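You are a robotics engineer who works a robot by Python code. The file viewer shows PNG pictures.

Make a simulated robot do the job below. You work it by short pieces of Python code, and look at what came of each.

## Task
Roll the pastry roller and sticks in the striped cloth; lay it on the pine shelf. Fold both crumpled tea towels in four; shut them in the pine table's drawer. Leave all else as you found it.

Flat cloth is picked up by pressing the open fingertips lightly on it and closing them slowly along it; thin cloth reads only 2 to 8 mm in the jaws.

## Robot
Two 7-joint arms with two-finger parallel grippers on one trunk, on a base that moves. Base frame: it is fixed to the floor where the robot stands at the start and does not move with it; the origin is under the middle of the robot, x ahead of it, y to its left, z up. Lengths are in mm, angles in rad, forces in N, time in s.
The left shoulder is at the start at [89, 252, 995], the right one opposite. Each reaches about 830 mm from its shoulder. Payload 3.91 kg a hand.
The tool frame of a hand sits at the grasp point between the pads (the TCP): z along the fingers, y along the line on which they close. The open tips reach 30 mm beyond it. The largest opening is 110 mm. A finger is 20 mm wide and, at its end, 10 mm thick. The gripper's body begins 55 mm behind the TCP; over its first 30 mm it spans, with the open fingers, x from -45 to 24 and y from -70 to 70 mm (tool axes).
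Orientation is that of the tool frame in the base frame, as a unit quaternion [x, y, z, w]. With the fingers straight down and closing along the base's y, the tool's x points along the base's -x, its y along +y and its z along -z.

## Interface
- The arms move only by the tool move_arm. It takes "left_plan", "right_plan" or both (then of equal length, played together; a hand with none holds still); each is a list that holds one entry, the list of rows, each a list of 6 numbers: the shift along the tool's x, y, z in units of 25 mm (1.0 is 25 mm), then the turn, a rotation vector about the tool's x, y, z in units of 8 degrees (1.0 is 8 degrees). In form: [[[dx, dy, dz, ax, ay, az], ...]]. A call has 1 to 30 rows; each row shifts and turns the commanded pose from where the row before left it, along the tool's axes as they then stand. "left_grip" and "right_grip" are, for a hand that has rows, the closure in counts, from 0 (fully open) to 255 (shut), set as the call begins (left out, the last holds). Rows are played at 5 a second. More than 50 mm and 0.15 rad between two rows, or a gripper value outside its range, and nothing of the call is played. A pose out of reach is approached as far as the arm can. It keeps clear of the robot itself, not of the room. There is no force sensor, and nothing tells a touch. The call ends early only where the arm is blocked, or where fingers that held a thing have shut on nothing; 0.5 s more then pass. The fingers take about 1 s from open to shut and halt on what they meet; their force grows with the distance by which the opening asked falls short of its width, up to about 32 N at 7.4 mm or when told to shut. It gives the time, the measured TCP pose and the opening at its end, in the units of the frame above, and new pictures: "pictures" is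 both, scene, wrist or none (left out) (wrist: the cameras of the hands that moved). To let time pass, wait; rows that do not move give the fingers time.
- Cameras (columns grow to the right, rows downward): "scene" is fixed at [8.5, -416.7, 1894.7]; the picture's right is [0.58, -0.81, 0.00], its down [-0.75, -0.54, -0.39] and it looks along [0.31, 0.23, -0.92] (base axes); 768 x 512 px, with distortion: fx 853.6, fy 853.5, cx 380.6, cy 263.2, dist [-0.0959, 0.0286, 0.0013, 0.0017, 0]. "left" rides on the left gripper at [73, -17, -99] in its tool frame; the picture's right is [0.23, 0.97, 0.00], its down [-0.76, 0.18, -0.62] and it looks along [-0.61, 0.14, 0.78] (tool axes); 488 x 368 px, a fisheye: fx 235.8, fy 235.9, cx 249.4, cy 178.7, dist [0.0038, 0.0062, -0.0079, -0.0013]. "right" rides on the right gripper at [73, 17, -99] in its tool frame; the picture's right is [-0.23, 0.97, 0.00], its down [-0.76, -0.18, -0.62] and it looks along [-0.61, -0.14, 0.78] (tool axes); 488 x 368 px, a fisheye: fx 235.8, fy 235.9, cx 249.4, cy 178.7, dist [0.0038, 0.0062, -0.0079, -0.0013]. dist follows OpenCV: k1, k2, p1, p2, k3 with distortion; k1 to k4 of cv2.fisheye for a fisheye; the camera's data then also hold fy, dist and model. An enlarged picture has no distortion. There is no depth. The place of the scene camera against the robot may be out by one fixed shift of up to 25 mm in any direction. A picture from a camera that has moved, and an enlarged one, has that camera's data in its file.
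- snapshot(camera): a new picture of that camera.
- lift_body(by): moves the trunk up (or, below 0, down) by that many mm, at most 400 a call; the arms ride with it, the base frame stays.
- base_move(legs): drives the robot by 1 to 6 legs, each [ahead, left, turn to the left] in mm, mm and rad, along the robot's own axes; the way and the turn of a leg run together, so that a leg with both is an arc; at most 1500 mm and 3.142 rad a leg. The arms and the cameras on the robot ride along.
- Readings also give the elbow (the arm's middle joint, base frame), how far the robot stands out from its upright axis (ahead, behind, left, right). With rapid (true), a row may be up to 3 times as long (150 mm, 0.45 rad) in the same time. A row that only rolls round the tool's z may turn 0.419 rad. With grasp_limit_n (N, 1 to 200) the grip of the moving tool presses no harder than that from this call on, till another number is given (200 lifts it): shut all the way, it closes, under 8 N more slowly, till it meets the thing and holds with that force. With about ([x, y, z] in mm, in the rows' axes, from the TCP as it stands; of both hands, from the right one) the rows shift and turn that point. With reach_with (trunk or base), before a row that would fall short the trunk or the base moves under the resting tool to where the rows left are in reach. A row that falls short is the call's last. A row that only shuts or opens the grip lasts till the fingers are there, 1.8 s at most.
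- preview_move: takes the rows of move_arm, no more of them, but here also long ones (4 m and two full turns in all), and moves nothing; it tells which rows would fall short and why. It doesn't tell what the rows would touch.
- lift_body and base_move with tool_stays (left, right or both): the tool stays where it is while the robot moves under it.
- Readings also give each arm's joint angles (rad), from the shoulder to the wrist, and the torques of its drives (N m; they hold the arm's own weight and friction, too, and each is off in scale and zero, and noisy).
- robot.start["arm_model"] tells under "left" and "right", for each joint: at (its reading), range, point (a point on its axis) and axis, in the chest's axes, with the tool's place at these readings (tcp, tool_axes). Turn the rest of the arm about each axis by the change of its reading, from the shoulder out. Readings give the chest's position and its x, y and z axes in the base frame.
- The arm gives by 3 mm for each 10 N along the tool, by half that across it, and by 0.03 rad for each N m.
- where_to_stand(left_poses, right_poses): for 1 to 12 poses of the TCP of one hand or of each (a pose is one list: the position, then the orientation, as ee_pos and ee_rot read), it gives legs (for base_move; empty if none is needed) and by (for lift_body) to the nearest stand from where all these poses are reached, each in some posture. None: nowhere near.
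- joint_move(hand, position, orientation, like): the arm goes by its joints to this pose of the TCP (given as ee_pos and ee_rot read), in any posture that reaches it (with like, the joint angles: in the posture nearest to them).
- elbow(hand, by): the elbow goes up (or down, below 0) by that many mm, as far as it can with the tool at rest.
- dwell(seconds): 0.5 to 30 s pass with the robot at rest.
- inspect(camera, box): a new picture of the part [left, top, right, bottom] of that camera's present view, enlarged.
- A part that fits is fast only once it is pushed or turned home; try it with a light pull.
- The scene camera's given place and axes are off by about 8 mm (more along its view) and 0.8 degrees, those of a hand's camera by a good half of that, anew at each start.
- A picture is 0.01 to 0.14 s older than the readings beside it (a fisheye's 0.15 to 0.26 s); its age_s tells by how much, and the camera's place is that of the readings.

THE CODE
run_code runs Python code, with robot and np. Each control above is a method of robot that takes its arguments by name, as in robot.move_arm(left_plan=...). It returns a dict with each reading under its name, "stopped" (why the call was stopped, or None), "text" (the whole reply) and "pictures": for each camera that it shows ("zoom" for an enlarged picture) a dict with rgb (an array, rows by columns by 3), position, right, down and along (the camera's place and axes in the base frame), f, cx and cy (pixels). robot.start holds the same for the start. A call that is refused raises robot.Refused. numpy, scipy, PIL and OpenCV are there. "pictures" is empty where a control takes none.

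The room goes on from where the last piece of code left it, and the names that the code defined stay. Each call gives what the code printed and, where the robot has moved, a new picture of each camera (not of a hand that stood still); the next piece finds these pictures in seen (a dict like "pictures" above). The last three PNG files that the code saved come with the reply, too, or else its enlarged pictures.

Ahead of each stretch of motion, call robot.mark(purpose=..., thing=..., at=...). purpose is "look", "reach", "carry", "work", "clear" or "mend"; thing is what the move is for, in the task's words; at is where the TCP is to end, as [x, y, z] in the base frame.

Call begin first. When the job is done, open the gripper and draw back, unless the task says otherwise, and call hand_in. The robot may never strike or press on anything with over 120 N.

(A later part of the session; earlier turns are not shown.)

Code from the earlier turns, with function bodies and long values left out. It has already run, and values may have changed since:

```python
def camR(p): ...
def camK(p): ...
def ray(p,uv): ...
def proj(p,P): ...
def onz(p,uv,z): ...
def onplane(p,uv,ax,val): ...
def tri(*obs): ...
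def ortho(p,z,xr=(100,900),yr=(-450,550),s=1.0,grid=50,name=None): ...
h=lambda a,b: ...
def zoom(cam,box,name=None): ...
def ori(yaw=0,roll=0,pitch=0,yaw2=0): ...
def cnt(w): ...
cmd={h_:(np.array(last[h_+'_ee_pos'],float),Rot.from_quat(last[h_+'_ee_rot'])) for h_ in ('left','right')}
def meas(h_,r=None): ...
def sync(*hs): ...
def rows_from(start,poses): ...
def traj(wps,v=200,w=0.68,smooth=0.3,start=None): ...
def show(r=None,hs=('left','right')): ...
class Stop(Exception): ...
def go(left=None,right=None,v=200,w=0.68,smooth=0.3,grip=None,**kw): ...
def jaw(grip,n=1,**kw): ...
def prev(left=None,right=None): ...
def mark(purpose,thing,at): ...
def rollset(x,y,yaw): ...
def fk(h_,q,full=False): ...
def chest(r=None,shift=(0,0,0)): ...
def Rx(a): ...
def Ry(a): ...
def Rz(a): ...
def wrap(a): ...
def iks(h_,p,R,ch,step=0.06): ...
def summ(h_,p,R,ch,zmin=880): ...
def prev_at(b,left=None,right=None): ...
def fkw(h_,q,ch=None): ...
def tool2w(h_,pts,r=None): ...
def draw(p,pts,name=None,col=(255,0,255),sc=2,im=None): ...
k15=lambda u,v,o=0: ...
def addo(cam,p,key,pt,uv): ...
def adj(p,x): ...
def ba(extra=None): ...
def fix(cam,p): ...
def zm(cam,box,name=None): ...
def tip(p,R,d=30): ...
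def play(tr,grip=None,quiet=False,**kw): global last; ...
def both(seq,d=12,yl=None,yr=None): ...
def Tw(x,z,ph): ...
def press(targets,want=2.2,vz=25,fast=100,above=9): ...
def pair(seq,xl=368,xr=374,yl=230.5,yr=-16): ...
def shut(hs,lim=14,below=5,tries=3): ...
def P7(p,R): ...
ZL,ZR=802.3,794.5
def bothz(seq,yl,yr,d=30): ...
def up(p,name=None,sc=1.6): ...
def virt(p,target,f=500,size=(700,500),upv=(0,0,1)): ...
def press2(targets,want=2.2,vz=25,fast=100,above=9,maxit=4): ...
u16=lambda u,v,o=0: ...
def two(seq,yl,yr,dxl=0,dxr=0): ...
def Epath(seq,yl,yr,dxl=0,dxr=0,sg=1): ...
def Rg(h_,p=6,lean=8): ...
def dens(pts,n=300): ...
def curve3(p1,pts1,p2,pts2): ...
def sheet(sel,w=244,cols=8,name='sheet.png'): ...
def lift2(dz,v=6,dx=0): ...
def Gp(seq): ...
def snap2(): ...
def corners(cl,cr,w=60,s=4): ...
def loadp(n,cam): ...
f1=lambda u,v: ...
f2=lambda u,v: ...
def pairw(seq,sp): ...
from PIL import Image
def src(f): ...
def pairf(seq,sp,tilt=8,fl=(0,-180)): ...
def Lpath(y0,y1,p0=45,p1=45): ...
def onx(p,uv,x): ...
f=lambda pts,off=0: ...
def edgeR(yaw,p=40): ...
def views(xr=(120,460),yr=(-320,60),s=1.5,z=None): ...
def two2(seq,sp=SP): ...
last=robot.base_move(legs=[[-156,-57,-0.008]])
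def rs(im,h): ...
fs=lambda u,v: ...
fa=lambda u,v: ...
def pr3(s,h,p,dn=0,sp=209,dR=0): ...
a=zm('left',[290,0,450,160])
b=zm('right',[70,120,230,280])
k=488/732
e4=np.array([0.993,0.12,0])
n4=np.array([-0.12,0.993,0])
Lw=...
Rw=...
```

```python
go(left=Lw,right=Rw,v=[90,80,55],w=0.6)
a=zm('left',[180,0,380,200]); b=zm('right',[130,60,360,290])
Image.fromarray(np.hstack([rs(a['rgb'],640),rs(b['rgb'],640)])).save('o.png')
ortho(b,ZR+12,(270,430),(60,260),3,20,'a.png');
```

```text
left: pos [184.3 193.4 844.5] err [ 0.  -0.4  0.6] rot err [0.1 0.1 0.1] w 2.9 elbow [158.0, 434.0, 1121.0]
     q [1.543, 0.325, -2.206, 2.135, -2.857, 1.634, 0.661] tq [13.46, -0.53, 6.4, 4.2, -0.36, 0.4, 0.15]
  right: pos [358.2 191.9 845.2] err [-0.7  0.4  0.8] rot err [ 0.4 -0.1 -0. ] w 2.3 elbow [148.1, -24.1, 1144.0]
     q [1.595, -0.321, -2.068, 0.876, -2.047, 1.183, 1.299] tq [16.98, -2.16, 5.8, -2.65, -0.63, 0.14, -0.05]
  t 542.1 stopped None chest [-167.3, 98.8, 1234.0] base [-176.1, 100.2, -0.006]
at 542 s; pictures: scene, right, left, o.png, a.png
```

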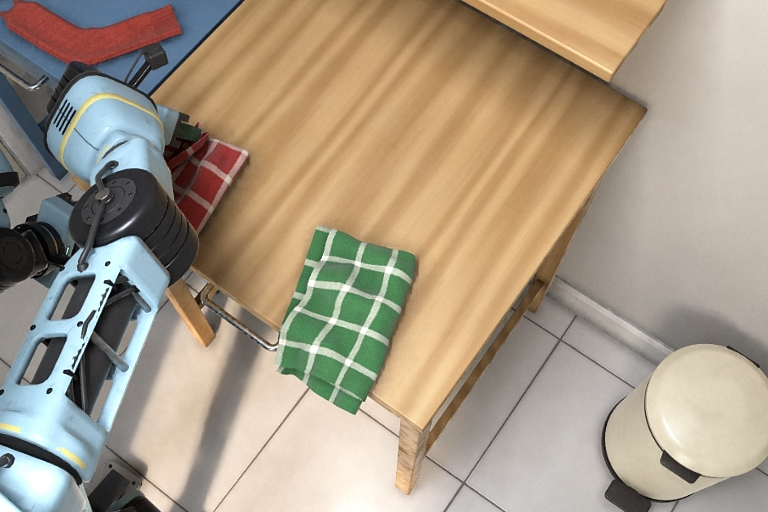

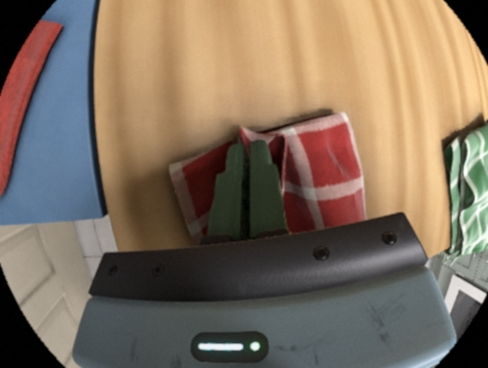

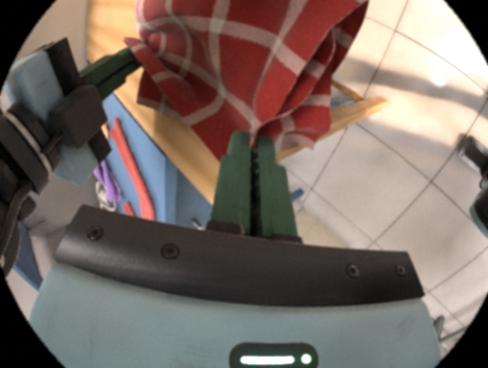

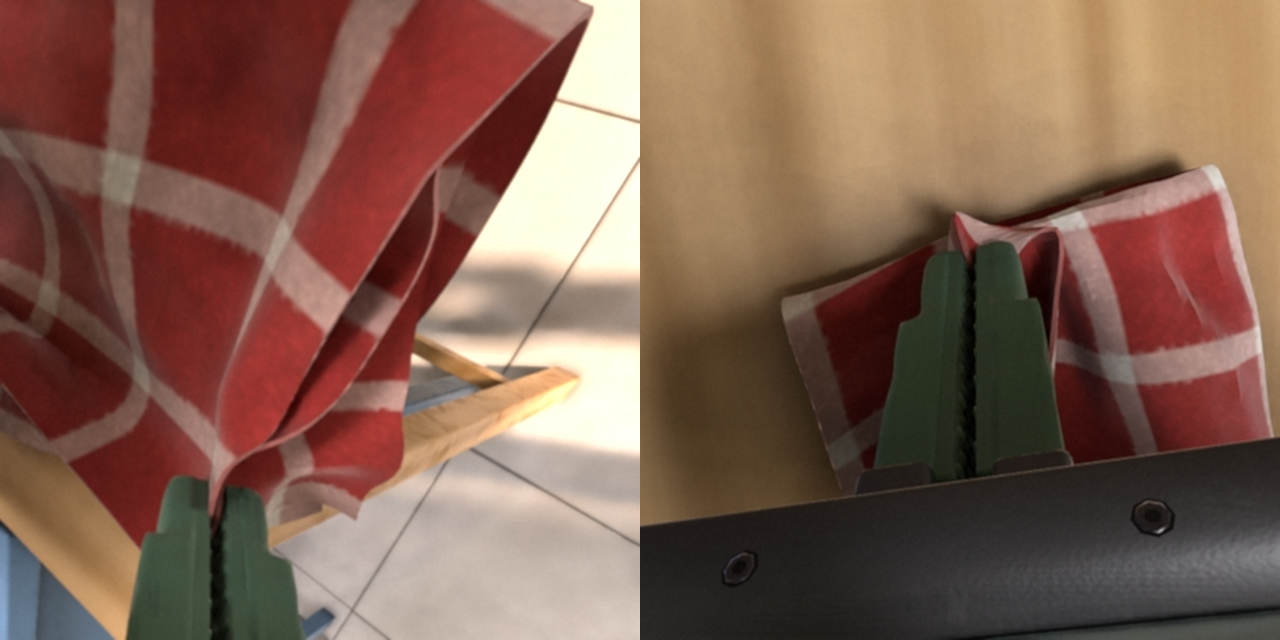

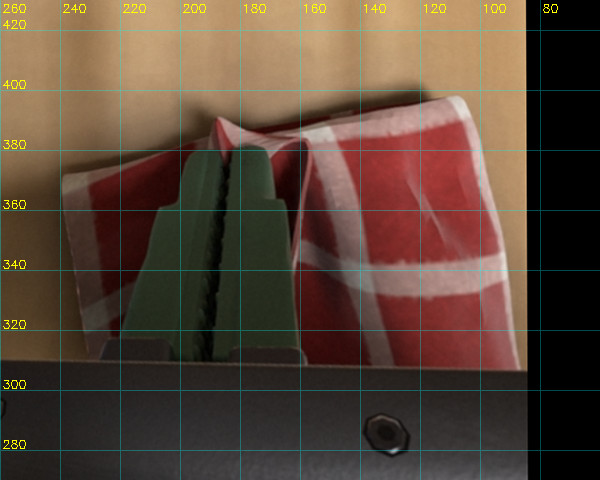

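```python
rl,pt=12,28
p0=np.array([371,186,ZR+16.])
Rw2=[tip(p0+10*n4-4*e4,ori(yaw=-173,pitch=pt,roll=10)),tip(p0+35*n4-9*e4+[0,0,-3],ori(yaw=-173,pitch=pt,roll=5)),tip(p0+62*n4-12*e4+[0,0,-5],ori(yaw=-173,pitch=pt,roll=0)),tip(p0+64*n4-12*e4+[0,0,40],ori(yaw=-173,pitch=pt,roll=-3))]
r=prev(None,Rw2)
if 'every row' in r['text']:
    jaw({'right':15},quiet=True)
    go(right=Rw2,v=[40,45,45,100])
    b=zm('right',[210,50,420,260]); a=zm('left',[80,0,340,220])
    Image.fromarray(np.hstack([rs(a['rgb'],640),rs(b['rgb'],640)])).save('o.png')
```

```text
right hand would fall short: row 3 (row 3: the arm would meet the robot's body; short by 16.0 mm and 0.052 rad; another posture of the arm reaches the last pose; with reach_with the robot looks for a place from which the rows are in reach)
at 542 s; pictures: scene
```

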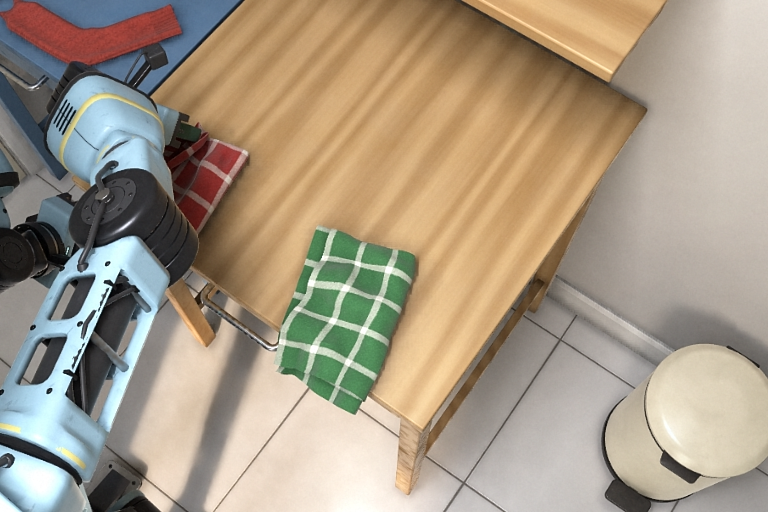

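```python
Rw2=[tip(p0+10*n4-4*e4,ori(yaw=-173,pitch=pt,roll=8)),tip(p0+35*n4-9*e4+[0,0,-2],ori(yaw=-173,pitch=pt,roll=0)),tip(p0+62*n4-12*e4+[0,0,-3],ori(yaw=-173,pitch=pt,roll=-8)),tip(p0+62*n4-12*e4+[0,0,40],ori(yaw=-173,pitch=pt,roll=-9))]
r=prev(None,Rw2)
if 'every row' in r['text']:
    jaw({'right':15},quiet=True)
    go(right=Rw2,v=[40,45,45,100])
    b=zm('right',[210,50,420,260]); a=zm('left',[80,0,340,220])
    Image.fromarray(np.hstack([rs(a['rgb'],640),rs(b['rgb'],640)])).save('o.png')
```

```text
every row is in reach
  right: pos [336.6 242.  876.8] err [-1.   0.   0.1] rot err [-0.3  0.2 -0.1] w 15.3 elbow [164.1, -56.9, 1157.9]
     q [1.639, -0.211, -1.948, 1.129, -2.136, 1.011, 1.543] tq [17.31, -2.32, 7.79, -1.06, -0.44, 0.05, 0.01]
  t 549.9 stopped None chest [-167.3, 98.7, 1233.9] base [-176.1, 100.2, -0.006]
at 550 s; pictures: scene, right, o.png
```

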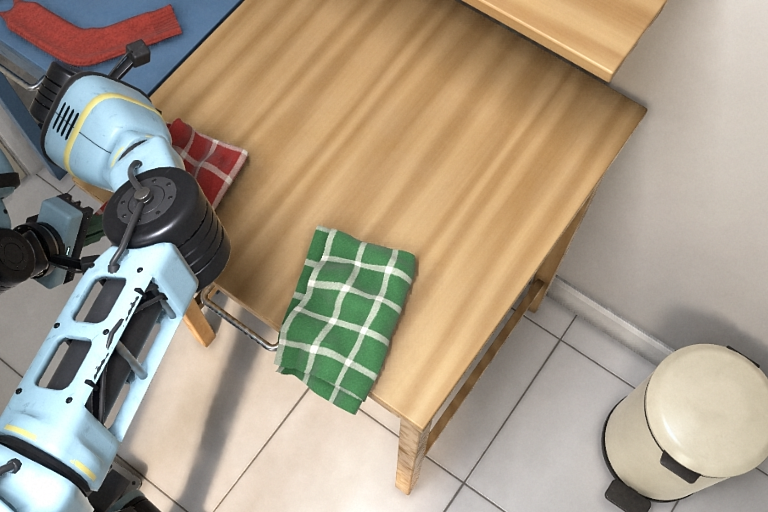

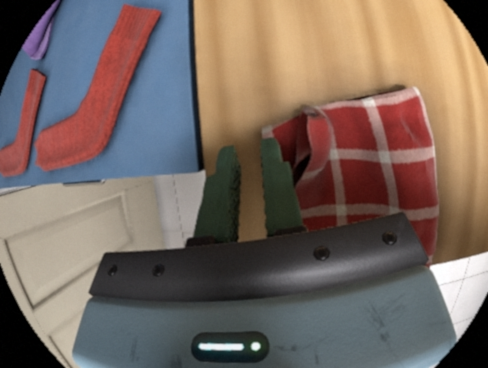

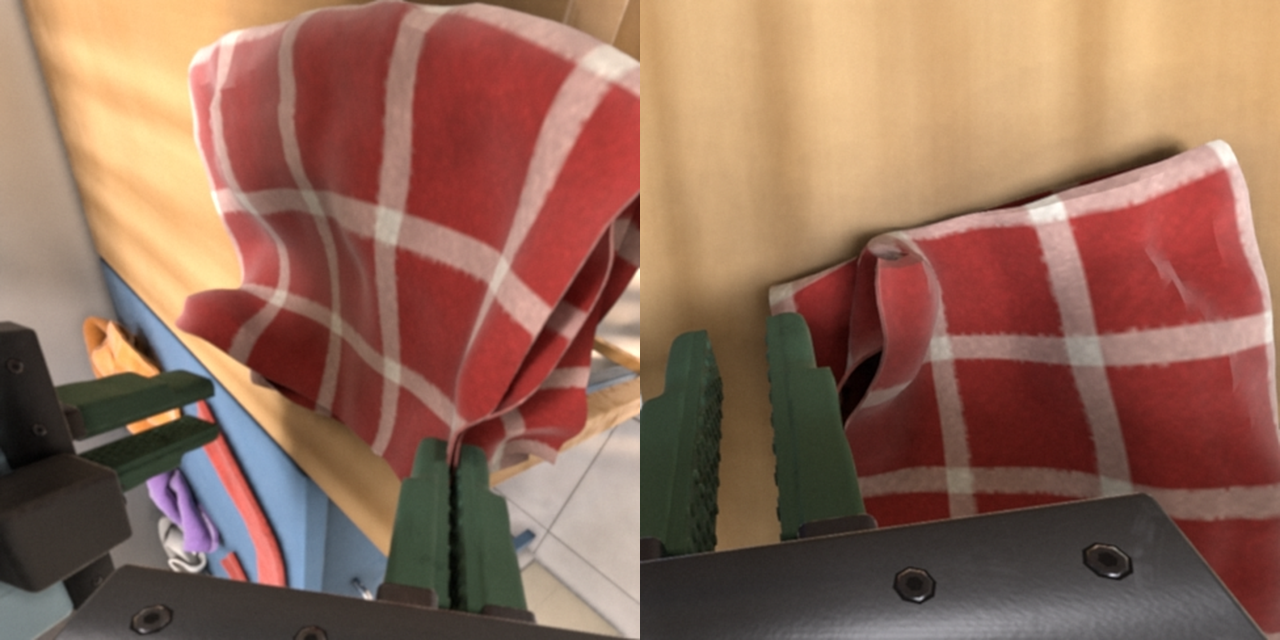

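```python
ortho(b,ZR+14,(300,420),(140,260),4,20,'a.png')
RS=ori(yaw=-173,pitch=22,roll=-6)
Rw=[tip([366,190,ZR+66],RS),tip([371,168,ZR+52],RS),tip([371,168,ZR+25],RS),tip([368,195,ZR+21],RS),tip([365,218,ZR+14],RS),tip([363,232,ZR+10],RS)]
prev(None,Rw);
```

```text
every row is in reach
at 550 s; pictures: scene, a.png
```

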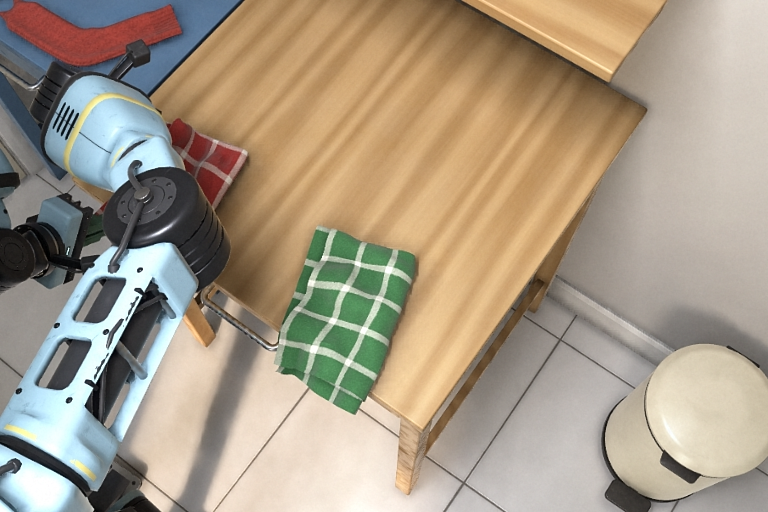

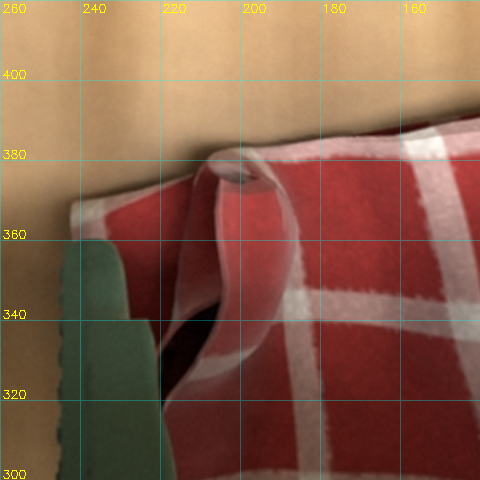

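```python
Rw=[tip([360,195,ZR+68],RS),tip([365,168,ZR+55],RS),tip([365,168,ZR+25],RS),tip([363,195,ZR+21],RS),tip([361,218,ZR+14],RS),tip([359,232,ZR+10],RS)]
mark('work','red tea towel, stroke the corner flat',Rw[-1][0])
go(right=Rw,v=[130,110,90,50,50,40],grip={'right':0})
b=zm('right',[170,60,400,290]); a=zm('left',[80,0,340,220])
Image.fromarray(np.hstack([rs(a['rgb'],640),rs(b['rgb'],640)])).save('o.png')
```

```text
right: pos [346.7 229.  832.2] err [-1.1 -0.1  0. ] rot err [-0.1  0.   0.1] w 0.0 elbow [150.9, -45.2, 1126.9]
     q [1.532, -0.25, -1.929, 0.911, -2.028, 0.981, 1.306] tq [17.14, -3.23, 6.53, -0.98, -0.44, -0.16, 0.01]
  t 553.1 stopped None chest [-167.3, 98.6, 1233.9] base [-176.1, 100.2, -0.006]
at 553 s; pictures: scene, right, o.png
```

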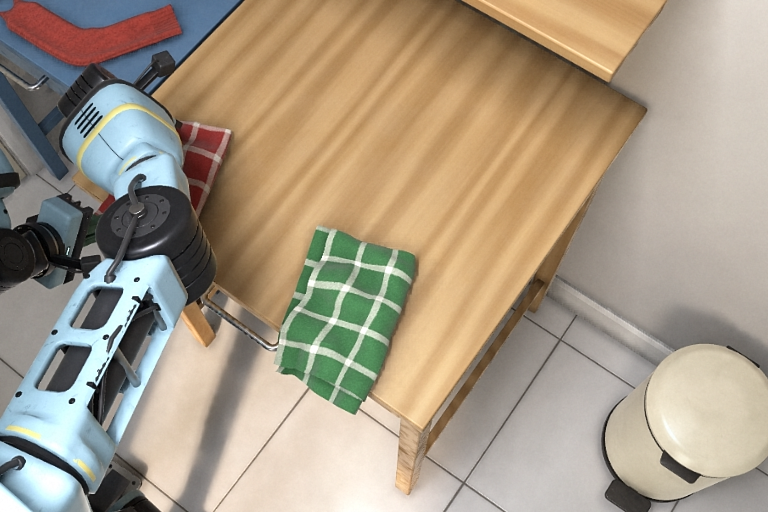

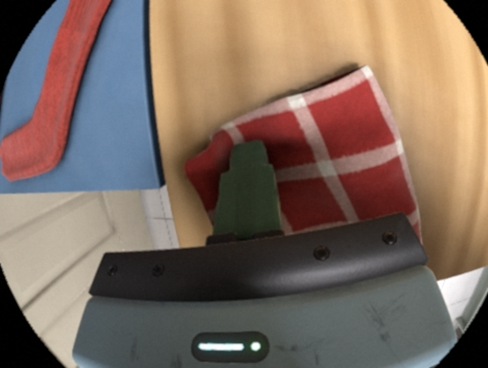

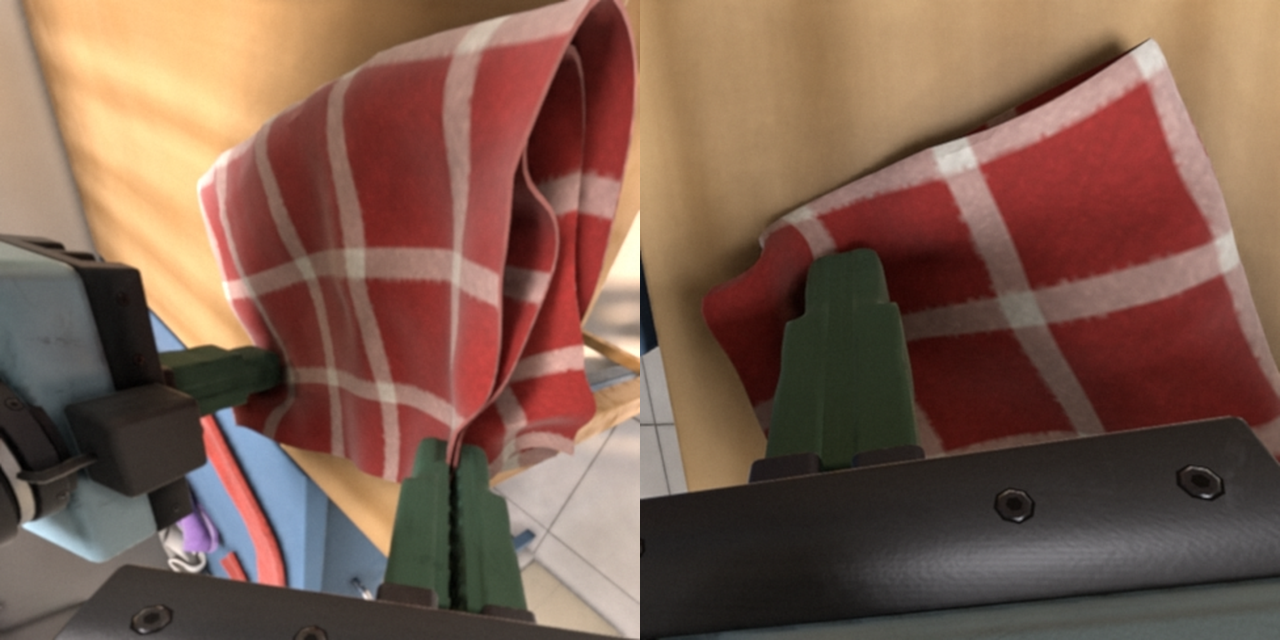

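```python
mark('clear','red tea towel',tip([352,215,ZR+60],RS)[0])
go(right=[tip([358,234,ZR+30],RS),tip([352,215,ZR+62],RS)],v=110)
b=zm('right',[150,40,400,290]); a=zm('left',[80,0,340,220])
Image.fromarray(np.hstack([rs(a['rgb'],640),rs(b['rgb'],640)])).save('o.png')
ortho(b,ZR+14,(260,430),(100,310),3,20,'a.png');
```

```text
right: pos [339.9 212.9 884.4] err [-0.9  0.8  0.2] rot err [ 0.  -0.1  0.1] w 0.0 elbow [170.9, -80.0, 1162.2]
     q [1.651, -0.138, -1.888, 1.159, -2.019, 1.073, 1.391] tq [17.27, -1.59, 8.16, -1.46, -0.3, 0.02, -0.06]
  t 554.4 stopped None chest [-167.3, 98.6, 1234.0] base [-176.1, 100.2, -0.006]
at 554 s; pictures: scene, right, o.png, a.png
```

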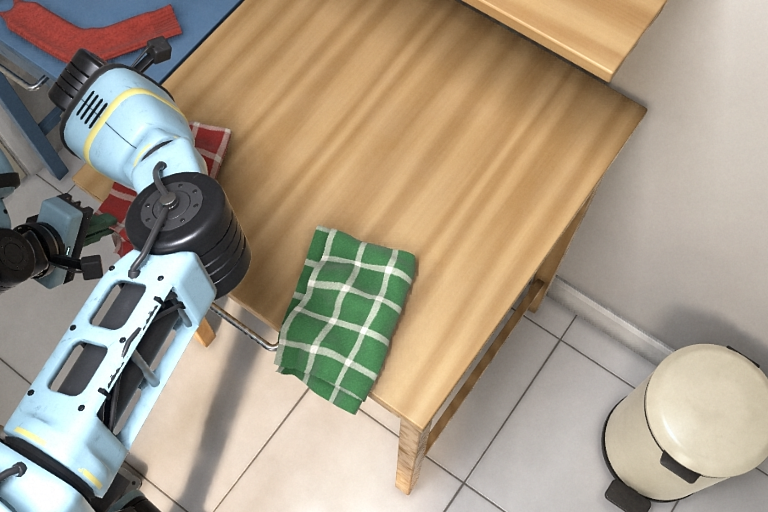

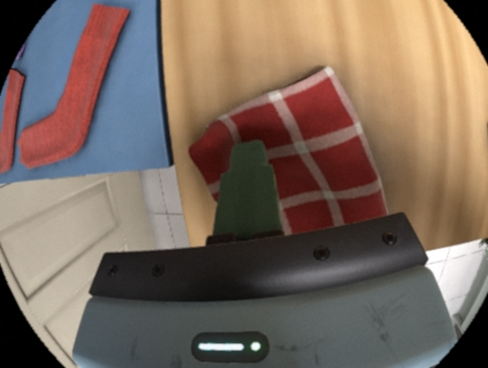

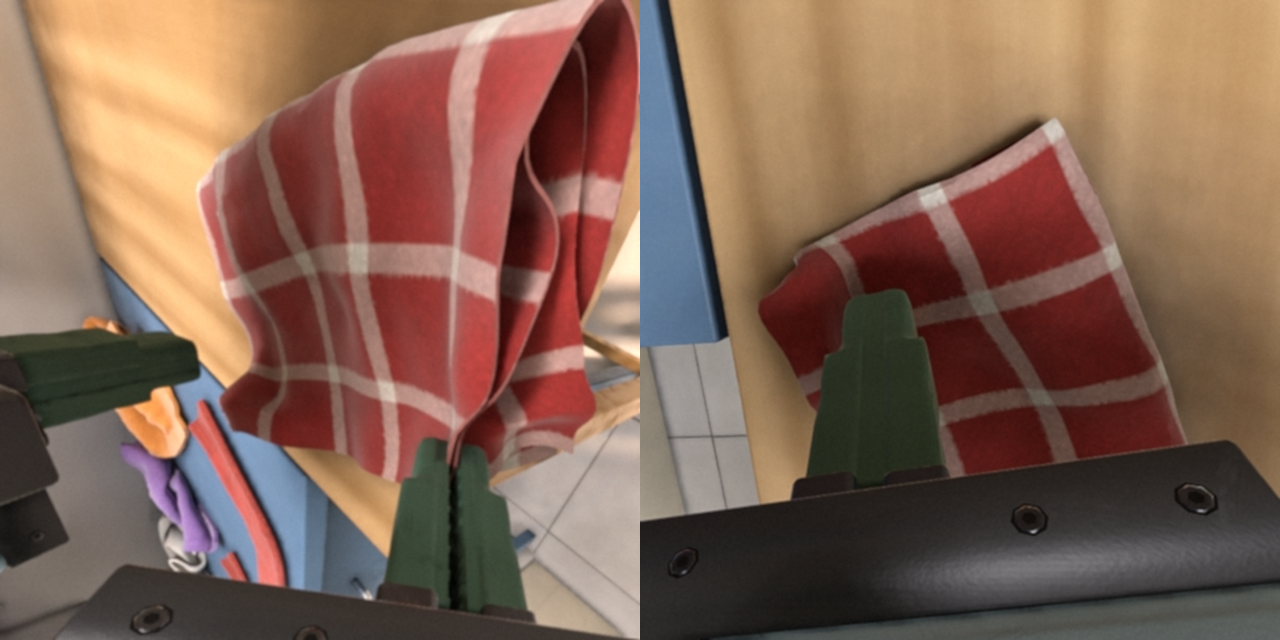

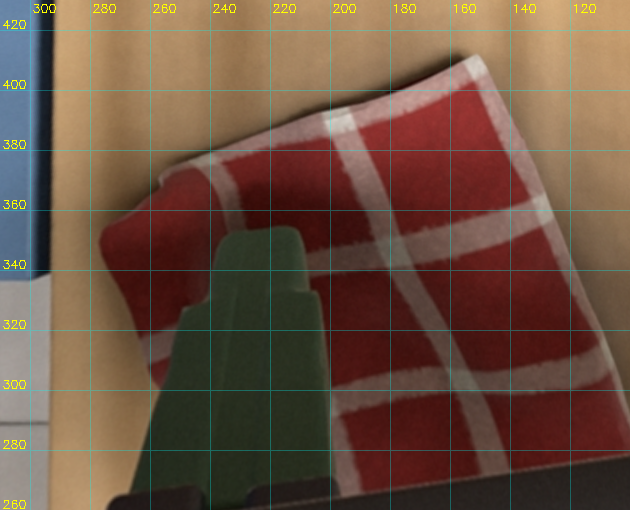

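```python
RS2=ori(yaw=-165,pitch=20,roll=-12)
Rw=[tip([350,258,ZR+52],RS2),tip([350,264,ZR+10],RS2),tip([350,262,ZR+45],RS2),tip([345,215,ZR+70],RS)]
r=prev(None,Rw)
if 'every row' in r['text']:
    mark('work','red tea towel, pat the corner down',Rw[1][0])
    go(right=Rw,v=[120,55,90,140])
    b=zm('right',[150,40,400,290]); a=zm('left',[80,0,340,220])
    Image.fromarray(np.hstack([rs(a['rgb'],640),rs(b['rgb'],640)])).save('o.png')
```

```text
every row is in reach
  right: pos [332.2 211.7 892.5] err [-1.6 -0.4  0.3] rot err [ 0.1 -0.1  0.2] w 0.0 elbow [173.1, -85.1, 1170.0]
     q [1.674, -0.122, -1.892, 1.218, -2.019, 1.086, 1.429] tq [17.95, -1.6, 7.92, -1.54, -0.39, 0.04, 0.0]
  t 557.0 stopped None chest [-167.2, 98.5, 1233.9] base [-176.1, 100.2, -0.006]
at 557 s; pictures: scene, right, o.png
```

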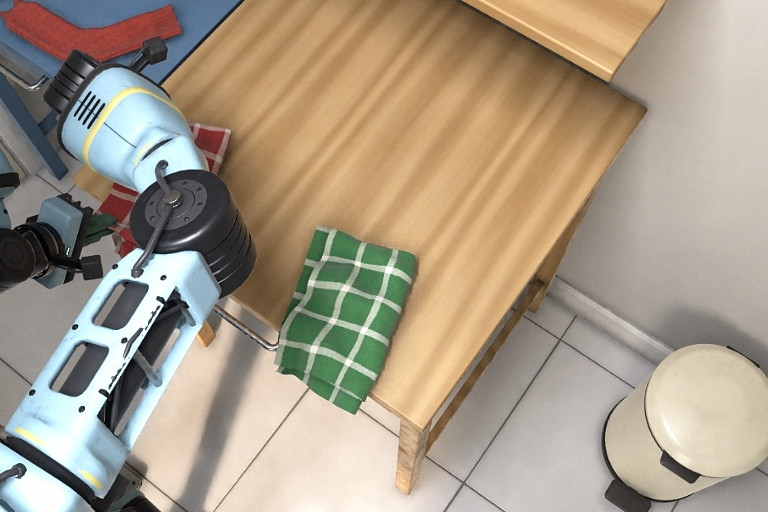

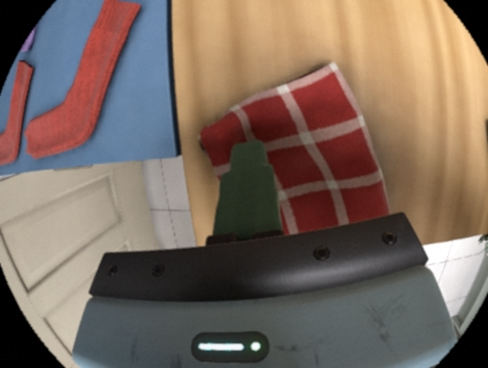

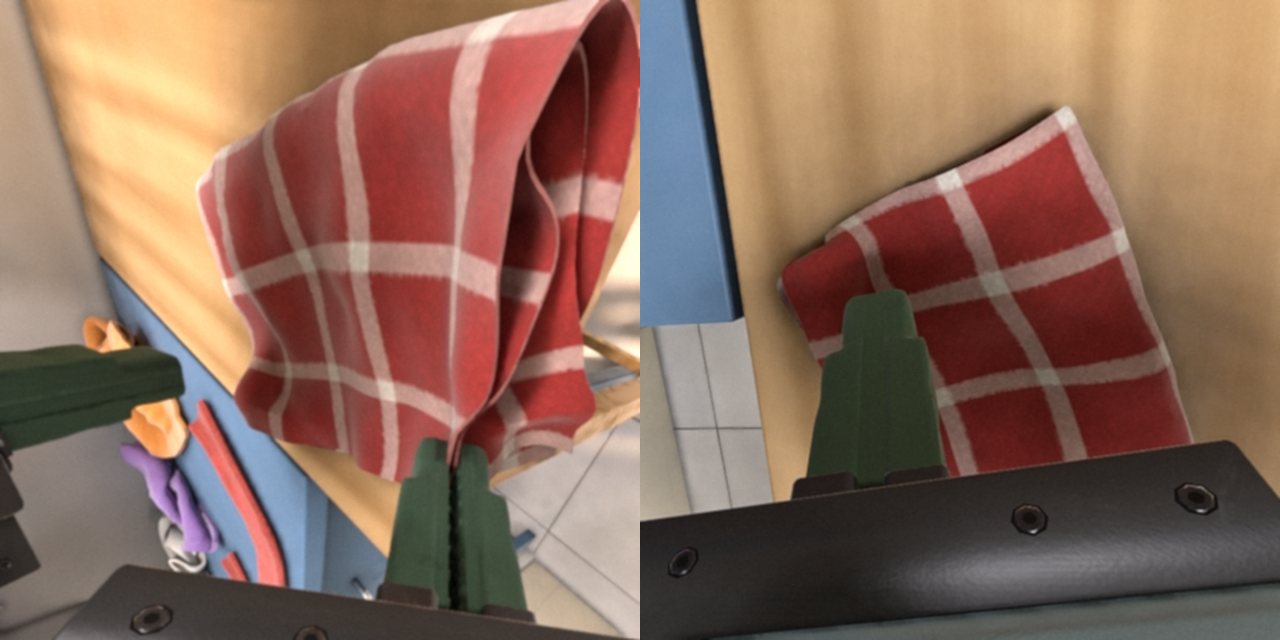

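```python
print(src(iks))
def tcp(p,R): return (np.array(p,float),R)
bx,by,bh=last['robot x, y, heading']
for B in [(-400,-10),(-450,-10),(-450,60)]:
  for dz in (0,-100,-180):
    ch=chest(shift=(B[0]-bx,B[1]-by,dz)); print('base',B,'dz',dz)
    for nm,h_,P in [('handle0','right',tcp([208,-25,716],ori(yaw=-90,pitch=65))),('handle1','right',tcp([-110,-25,716],ori(yaw=-90,pitch=40))),
                    ('green','right',tip([220,-165,ZR+8],ori(yaw=-90,pitch=40))),('red','left',tip([220,140,ZL+4],ori(yaw=90,pitch=40))),
                    ('gin','right',tip([0,-135,700],ori(yaw=-90,pitch=5))),('rin','left',tip([0,118,700],ori(yaw=90,pitch=5)))]:
        print('   ',nm,summ(h_,*P,ch,zmin=700))
```

```text
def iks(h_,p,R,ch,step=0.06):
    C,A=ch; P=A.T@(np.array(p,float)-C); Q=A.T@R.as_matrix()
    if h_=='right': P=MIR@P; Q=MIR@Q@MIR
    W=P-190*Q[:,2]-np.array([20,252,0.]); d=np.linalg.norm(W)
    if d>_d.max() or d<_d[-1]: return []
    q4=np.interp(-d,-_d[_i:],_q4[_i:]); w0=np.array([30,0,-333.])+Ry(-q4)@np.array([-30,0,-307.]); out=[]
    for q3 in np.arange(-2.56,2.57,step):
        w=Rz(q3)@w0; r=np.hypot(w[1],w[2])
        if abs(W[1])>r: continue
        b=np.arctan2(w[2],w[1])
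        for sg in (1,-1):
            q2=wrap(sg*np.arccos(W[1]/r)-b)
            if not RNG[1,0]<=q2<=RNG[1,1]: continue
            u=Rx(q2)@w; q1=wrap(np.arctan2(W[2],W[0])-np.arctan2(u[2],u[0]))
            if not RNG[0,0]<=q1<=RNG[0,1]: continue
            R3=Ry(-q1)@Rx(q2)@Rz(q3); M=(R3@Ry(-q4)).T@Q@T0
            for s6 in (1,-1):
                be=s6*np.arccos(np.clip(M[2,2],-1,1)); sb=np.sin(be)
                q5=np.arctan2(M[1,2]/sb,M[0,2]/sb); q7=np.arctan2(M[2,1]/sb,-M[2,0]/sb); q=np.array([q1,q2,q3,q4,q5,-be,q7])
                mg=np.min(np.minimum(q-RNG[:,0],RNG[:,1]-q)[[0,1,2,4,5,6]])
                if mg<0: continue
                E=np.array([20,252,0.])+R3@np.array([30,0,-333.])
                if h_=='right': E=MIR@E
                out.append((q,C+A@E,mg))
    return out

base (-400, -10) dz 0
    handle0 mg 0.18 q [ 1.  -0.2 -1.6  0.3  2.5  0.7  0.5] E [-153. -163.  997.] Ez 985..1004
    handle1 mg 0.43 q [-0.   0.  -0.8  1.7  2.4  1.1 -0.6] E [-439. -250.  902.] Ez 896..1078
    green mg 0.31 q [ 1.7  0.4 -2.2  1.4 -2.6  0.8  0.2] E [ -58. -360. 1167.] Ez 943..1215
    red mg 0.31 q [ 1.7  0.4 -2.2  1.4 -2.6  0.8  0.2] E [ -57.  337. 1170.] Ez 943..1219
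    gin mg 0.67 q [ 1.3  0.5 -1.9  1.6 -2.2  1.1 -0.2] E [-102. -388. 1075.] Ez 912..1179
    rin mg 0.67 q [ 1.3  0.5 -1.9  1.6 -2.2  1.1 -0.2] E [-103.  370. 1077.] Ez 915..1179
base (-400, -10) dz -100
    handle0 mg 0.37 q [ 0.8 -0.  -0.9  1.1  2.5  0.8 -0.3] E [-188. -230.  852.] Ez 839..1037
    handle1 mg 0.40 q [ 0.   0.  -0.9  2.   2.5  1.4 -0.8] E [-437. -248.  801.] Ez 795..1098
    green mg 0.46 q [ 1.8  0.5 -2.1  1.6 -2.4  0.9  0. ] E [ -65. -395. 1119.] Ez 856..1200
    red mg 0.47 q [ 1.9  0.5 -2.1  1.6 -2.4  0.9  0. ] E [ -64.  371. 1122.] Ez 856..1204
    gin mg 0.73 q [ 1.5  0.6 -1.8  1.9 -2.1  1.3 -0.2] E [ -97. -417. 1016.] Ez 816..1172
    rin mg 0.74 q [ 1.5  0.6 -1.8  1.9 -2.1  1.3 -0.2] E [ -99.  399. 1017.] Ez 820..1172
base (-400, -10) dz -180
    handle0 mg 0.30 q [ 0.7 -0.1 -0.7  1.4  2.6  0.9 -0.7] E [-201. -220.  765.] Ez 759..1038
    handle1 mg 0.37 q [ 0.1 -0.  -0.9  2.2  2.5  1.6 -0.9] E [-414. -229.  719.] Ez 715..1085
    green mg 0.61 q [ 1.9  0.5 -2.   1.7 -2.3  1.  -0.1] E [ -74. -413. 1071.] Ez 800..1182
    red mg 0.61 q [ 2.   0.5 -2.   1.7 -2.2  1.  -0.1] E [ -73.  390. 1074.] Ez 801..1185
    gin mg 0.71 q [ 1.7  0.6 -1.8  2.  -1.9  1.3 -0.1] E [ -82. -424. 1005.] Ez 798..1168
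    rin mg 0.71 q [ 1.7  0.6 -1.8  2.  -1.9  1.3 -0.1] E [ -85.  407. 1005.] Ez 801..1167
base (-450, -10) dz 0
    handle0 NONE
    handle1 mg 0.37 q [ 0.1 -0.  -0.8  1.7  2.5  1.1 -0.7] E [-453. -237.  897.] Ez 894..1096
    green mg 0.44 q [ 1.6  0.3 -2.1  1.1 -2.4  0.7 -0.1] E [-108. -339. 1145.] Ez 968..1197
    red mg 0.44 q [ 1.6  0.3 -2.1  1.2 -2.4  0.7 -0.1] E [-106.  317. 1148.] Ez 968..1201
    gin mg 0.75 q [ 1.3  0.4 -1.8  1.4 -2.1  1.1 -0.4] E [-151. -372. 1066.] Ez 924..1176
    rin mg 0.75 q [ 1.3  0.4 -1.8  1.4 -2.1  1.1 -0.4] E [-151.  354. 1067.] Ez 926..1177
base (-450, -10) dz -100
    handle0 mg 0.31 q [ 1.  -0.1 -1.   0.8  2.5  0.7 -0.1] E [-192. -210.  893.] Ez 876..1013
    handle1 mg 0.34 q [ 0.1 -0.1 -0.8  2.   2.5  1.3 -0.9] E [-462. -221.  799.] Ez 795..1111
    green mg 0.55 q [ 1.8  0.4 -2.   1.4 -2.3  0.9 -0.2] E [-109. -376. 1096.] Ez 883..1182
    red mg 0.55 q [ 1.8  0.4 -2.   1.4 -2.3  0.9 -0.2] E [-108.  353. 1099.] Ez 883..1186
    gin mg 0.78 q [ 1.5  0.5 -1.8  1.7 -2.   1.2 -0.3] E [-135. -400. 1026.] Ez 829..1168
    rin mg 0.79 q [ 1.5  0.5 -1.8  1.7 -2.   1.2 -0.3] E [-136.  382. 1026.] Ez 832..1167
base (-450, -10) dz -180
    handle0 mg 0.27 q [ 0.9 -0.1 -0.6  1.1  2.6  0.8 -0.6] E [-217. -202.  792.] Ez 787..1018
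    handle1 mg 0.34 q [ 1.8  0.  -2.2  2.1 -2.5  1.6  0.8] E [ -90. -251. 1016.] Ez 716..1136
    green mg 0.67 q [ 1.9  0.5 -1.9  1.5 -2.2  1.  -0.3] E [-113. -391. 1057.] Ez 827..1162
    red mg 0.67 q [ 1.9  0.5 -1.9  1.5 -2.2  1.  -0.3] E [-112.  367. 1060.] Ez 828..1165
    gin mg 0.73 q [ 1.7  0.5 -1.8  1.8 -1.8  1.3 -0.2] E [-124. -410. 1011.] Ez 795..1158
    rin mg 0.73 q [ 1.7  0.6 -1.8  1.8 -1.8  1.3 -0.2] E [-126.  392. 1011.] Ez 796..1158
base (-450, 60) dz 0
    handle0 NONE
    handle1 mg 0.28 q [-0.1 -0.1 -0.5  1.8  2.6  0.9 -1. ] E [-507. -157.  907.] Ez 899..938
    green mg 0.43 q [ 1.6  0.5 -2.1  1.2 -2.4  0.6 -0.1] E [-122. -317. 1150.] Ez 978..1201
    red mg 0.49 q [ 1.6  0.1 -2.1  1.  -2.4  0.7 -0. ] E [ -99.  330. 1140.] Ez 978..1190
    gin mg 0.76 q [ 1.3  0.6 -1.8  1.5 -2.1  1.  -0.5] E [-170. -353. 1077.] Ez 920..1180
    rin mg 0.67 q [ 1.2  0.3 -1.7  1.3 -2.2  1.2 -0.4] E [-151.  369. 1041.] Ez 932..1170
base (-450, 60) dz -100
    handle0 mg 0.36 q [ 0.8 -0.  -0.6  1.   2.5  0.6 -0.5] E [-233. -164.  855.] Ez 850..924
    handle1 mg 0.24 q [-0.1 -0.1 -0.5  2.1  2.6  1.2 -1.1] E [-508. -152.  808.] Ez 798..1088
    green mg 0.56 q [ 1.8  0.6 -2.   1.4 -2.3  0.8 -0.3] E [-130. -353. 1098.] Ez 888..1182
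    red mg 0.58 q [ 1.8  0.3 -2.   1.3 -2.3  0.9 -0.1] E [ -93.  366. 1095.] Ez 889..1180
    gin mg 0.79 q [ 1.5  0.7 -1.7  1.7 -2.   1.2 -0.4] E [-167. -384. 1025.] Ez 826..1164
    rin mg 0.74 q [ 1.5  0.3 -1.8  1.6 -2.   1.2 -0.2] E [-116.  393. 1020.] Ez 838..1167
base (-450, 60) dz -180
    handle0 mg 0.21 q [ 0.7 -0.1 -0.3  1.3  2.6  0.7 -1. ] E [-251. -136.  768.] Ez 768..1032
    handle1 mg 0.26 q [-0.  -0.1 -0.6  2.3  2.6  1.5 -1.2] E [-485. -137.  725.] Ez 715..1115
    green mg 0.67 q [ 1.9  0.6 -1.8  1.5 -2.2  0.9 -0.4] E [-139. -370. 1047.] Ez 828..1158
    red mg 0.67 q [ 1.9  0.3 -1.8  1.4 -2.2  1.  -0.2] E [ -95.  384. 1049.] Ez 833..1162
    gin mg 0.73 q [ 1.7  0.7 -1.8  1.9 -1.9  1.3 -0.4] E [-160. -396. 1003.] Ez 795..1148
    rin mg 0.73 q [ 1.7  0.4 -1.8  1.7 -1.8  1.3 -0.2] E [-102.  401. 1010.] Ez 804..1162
at 557 s; pictures: none, as the robot has not moved
```

```python
def fam(h_,P,ch):
    s_=[x for x in iks(h_,*P,ch) if x[0][5]>0 and x[0][4]<0]
    if not s_: return 'NONE'
    b=max(s_,key=lambda x:x[2]); return f"mg {b[2]:.2f} q {b[0].round(1)} E {b[1].round(0)}"
for B,dz in [((-400,-10),-120),((-400,40),-120),((-380,40),-180)]:
    ch=chest(shift=(B[0]-bx,B[1]-by,dz)); print('base',B,'dz',dz)
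    for p,y2 in [(65,0),(65,20),(70,35),(80,35),(80,50)]:
        print('  ',p,y2,'|',fam('right',tcp([208,-25,716],ori(yaw=-90,pitch=p,yaw2=y2)),ch),'|',fam('right',tcp([-100,-25,716],ori(yaw=-90,pitch=p,yaw2=y2)),ch))
    print('   end p30',fam('right',tcp([-100,-25,716],ori(yaw=-90,pitch=30,yaw2=10)),ch))
```

```text
base (-400, -10) dz -120
   65 0 | mg 0.02 q [ 1.7 -0.1 -2.5  1.2 -2.8  1.   0.8] E [ -53. -204. 1031.] | mg 0.01 q [ 1.5 -0.3 -2.6  2.  -2.8  2.   1.1] E [ -77. -156.  996.]
   65 20 | NONE | NONE
   70 35 | mg 0.36 q [ 0.6 -0.  -0.4  1.2 -2.5  0.4 -2.2] E [-224. -240.  810.] | mg 0.24 q [-0.4 -0.2 -0.3  2.1 -2.6  0.5 -2.6] E [-542. -200.  828.]
   80 35 | mg 0.54 q [ 0.7  0.1 -0.8  1.1 -2.   0.  -2.3] E [-200. -290.  824.] | mg 0.37 q [-0.3  0.1 -0.5  2.  -2.5  0.1 -2.4] E [-513. -288.  807.]
   80 50 | mg 0.63 q [ 1.   0.3 -1.2  1.  -0.   0.3  2.4] E [-145. -329.  872.] | mg 0.60 q [-0.   0.4 -0.7  2.  -2.3  0.1 -2.3] E [-439. -379.  802.]
   end p30 mg 0.27 q [ 1.7  0.1 -2.3  2.1 -2.6  1.4  0.7] E [ -46. -265. 1034.]
base (-400, 40) dz -120
   65 0 | NONE | NONE
   65 20 | NONE | mg 0.03 q [-0.5 -0.4 -0.2  2.2 -2.7  0.5 -2.5] E [-562.  -86.  865.]
   70 35 | mg 0.51 q [ 0.6  0.1 -0.5  1.3 -2.4  0.4 -2.1] E [-224. -239.  810.] | mg 0.39 q [-0.4 -0.  -0.3  2.1 -2.5  0.5 -2.5] E [-543. -201.  822.]
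   80 35 | mg 0.34 q [ 0.7  0.3 -0.8  1.2 -0.6  0.   2.7] E [-201. -285.  831.] | mg 0.43 q [-0.3  0.3 -0.5  2.  -2.2  0.1 -2.6] E [-514. -283.  814.]
   80 50 | mg 0.57 q [ 1.   0.4 -1.2  1.  -0.   0.3  2.4] E [-153. -313.  877.] | mg 0.22 q [ 0.   0.6 -0.8  2.  -2.6  0.  -1.8] E [-418. -391.  829.]
   end p30 mg 0.19 q [ 1.7  0.2 -2.4  2.2 -2.7  1.3  0.7] E [ -44. -245. 1057.]
base (-380, 40) dz -180
   65 0 | mg 0.01 q [ 1.9 -0.  -2.6  1.5 -2.8  1.1  0.9] E [ -19. -194. 1049.] | NONE
   65 20 | NONE | NONE
   70 35 | mg 0.32 q [ 0.5 -0.  -0.2  1.5 -2.5  0.7 -2.2] E [-236. -195.  736.] | mg 0.28 q [-0.5 -0.1 -0.3  2.4 -2.6  0.6 -2.5] E [-551. -174.  783.]
   80 35 | mg 0.53 q [ 0.6  0.2 -0.5  1.5 -2.3  0.3 -2.1] E [-228. -255.  741.] | mg 0.39 q [-0.4  0.1 -0.3  2.3 -2.3  0.4 -2.6] E [-544. -231.  776.]
   80 50 | mg 0.31 q [ 0.7  0.3 -0.6  1.4 -1.6  0.5 -2.7] E [-193. -295.  767.] | mg 0.59 q [-0.2  0.5 -0.5  2.3 -2.3  0.3 -2.3] E [-460. -362.  769.]
   end p30 mg 0.30 q [ 1.8  0.2 -2.3  2.4 -2.6  1.5  0.7] E [ -22. -255. 1023.]
at 557 s; pictures: none, as the robot has not moved
```

```python
HR=ori(yaw=-90,pitch=50)
pL,RL=cmd['left']; e5=np.array([0.94,0.34,0])
Lw=[(pL-30*e5+[0,0,6],RL),tip([180,235,ZL+85],ori(yaw=88,pitch=40,yaw2=3)),tip([215,295,ZL+175],ori(yaw=88,pitch=36))]
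Rw=[None,tcp([345,150,895],ori(yaw=-135,pitch=34)),tcp([354,85,895],HR)]
Rw[0]=cmd['right']
r=prev(Lw,Rw)
ch=chest(shift=(-400-bx,-10-by,-100))
for P in [tcp([130,-25,795],HR),tcp([198,-25,726],HR),tcp([50,-25,726],HR),tcp([-120,-25,728],ori(yaw=-90,pitch=35))]: print(fam('right',P,ch))
if 'every row' in r['text']:
    mark('clear','red tea towel',Lw[-1][0])
    go(left=[(pL-8*e5+[0,0,-3],RL)],v=30,quiet=True)
    jaw({'left':20},quiet=True)
    go(left=Lw,right=Rw,v=[70,170,200],grip={'right':30})
```

```text
left hand would fall short: row 3 (row 3: joint 4 at its end (1 is at the shoulder); short by 39.0 mm and 0.035 rad; the last pose is in reach with the trunk moved by -300.0 mm; with reach_with the robot looks for a place from which the rows are in reach)
mg 0.26 q [ 1.8  0.1 -2.3  1.7 -2.6  1.2  0.6] E [ -38. -262. 1113.]
mg 0.24 q [ 1.7 -0.  -2.3  1.2 -2.6  0.9  0.5] E [ -48. -231. 1055.]
mg 0.13 q [ 1.7 -0.  -2.4  1.7 -2.7  1.3  0.8] E [ -45. -237. 1066.]
mg 0.25 q [ 1.6 -0.1 -2.3  2.1 -2.6  1.6  0.9] E [ -52. -222. 1042.]
at 557 s; pictures: scene
```

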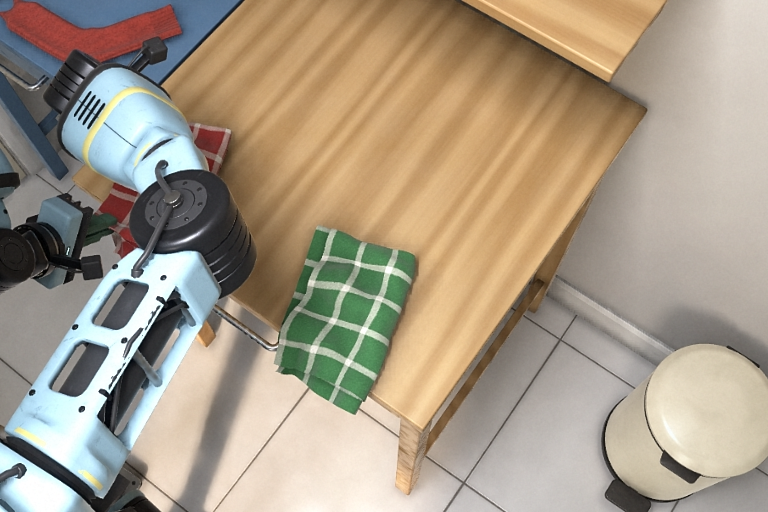

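```python
Lw=[(pL-30*e5+[0,0,6],RL),tip([205,255,ZL+90],ori(yaw=88,pitch=38,yaw2=3)),tip([280,335,ZL+180],ori(yaw=88,pitch=35))]
Rw=[cmd['right'],tcp([345,140,895],ori(yaw=-135,pitch=34)),tcp([354,85,895],HR)]
r=prev(Lw,Rw)
if 'every row' in r['text']:
    mark('clear','red tea towel',Lw[-1][0])
    go(left=[(pL-8*e5+[0,0,-3],RL)],v=30,quiet=True)
    jaw({'left':20},quiet=True)
    go(left=Lw,right=Rw,v=[70,170,200],grip={'right':30})
```

```text
every row is in reach
  left: pos [ 262.7  334.3 1007.8] err [-0.1 -0.7  0.9] rot err [ 0.3 -0.1 -0.1] w 19.7 elbow [61.1, 608.0, 1271.9]
     q [2.105, 0.958, -2.135, 2.33, -2.344, 1.161, -0.007] tq [13.73, -2.27, 7.54, 1.13, -0.62, 0.08, 0.17]
  right: pos [352.7  84.8 894.5] err [-1.3 -0.2 -0.5] rot err [-0.1  0.1 -0.2] w 30.0 elbow [184.9, -132.7, 1234.2]
     q [1.902, 0.0, -2.354, 1.649, -2.557, 1.121, 0.668] tq [17.29, 0.22, 7.14, -2.53, -0.49, 0.58, 0.04]
  t 561.9 stopped None chest [-167.4, 98.4, 1234.3] base [-176.1, 100.2, -0.006]
at 562 s; pictures: scene, right, left
```

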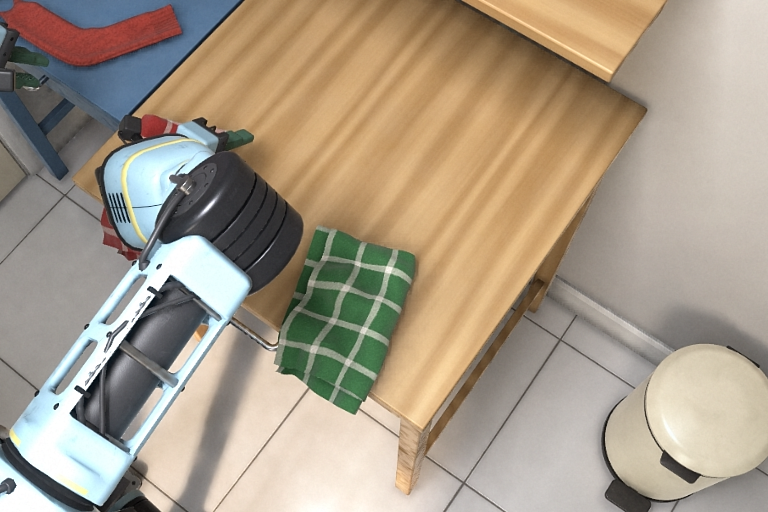

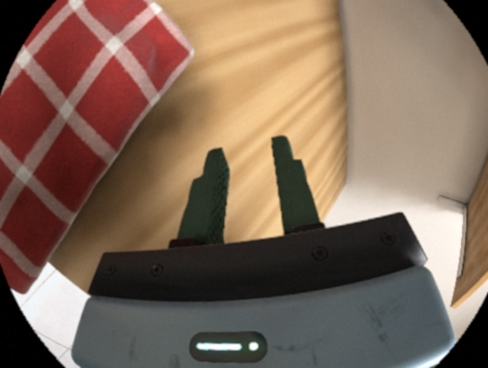

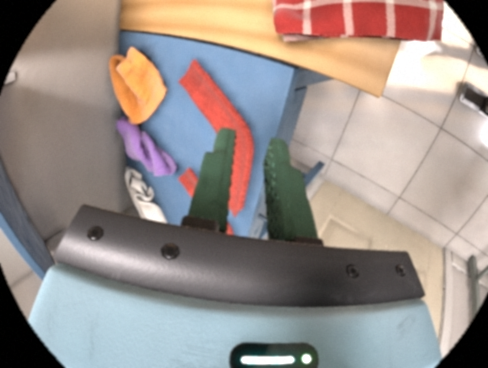

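```python
mark('reach','drawer handle',[198,-25,726])
last=robot.base_move(legs=[[-223,-114,0.006]]); sync(); show()
if last['stopped'] is None and meas('right')[0][0]<150:
    last=robot.lift_body(by=-100); sync(); show()
S=fix('scene',robot.snapshot(camera='scene')['pictures']['scene']); ortho(S,808,(120,460),(-320,320),1.8,20,'a.png')
b=zm('right',[140,30,360,250],'o.png')
```

```text
left: pos [  42.   222.3 1008.1] err [0. 0. 0.] rot err [0. 0. 0.] w 19.7 elbow [-160.9, 494.2, 1271.9]
     q [2.105, 0.958, -2.135, 2.332, -2.346, 1.162, -0.005] tq [13.65, -1.38, 7.87, 1.11, -0.57, 0.04, 0.1]
  right: pos [135.2 -26.  895.4] err [0. 0. 0.] rot err [0. 0. 0.] w 30.0 elbow [-30.1, -246.1, 1233.8]
     q [1.904, 0.002, -2.354, 1.653, -2.56, 1.117, 0.667] tq [16.8, 0.39, 6.79, -2.33, -0.62, 0.51, -0.01]
  t 564.1 stopped None chest [-385.4, -17.5, 1234.4] base [-397.0, -19.0, 0.007]
  left: pos [ 42.8 222.3 909.3] err [0. 0. 0.] rot err [0. 0. 0.] w 19.7 elbow [-164.1, 513.0, 1034.0]
     q [1.545, 1.059, -1.22, 2.471, -2.41, 1.548, -0.288] tq [10.91, 3.4, 7.11, 2.05, -0.64, -0.28, 0.14]
  right: pos [136.1 -26.1 797. ] err [0. 0. 0.] rot err [0. 0. 0.] w 30.0 elbow [-13.0, -321.9, 1013.0]
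     q [1.766, 0.251, -1.864, 1.803, -2.829, 1.45, 0.258] tq [15.42, -1.39, 8.57, 0.73, -0.87, 0.15, 0.03]
  t 565.9 stopped None chest [-344.9, -17.4, 1128.0] base [-397.3, -19.2, 0.007]
at 566 s; pictures: scene, right, left, a.png, o.png
```

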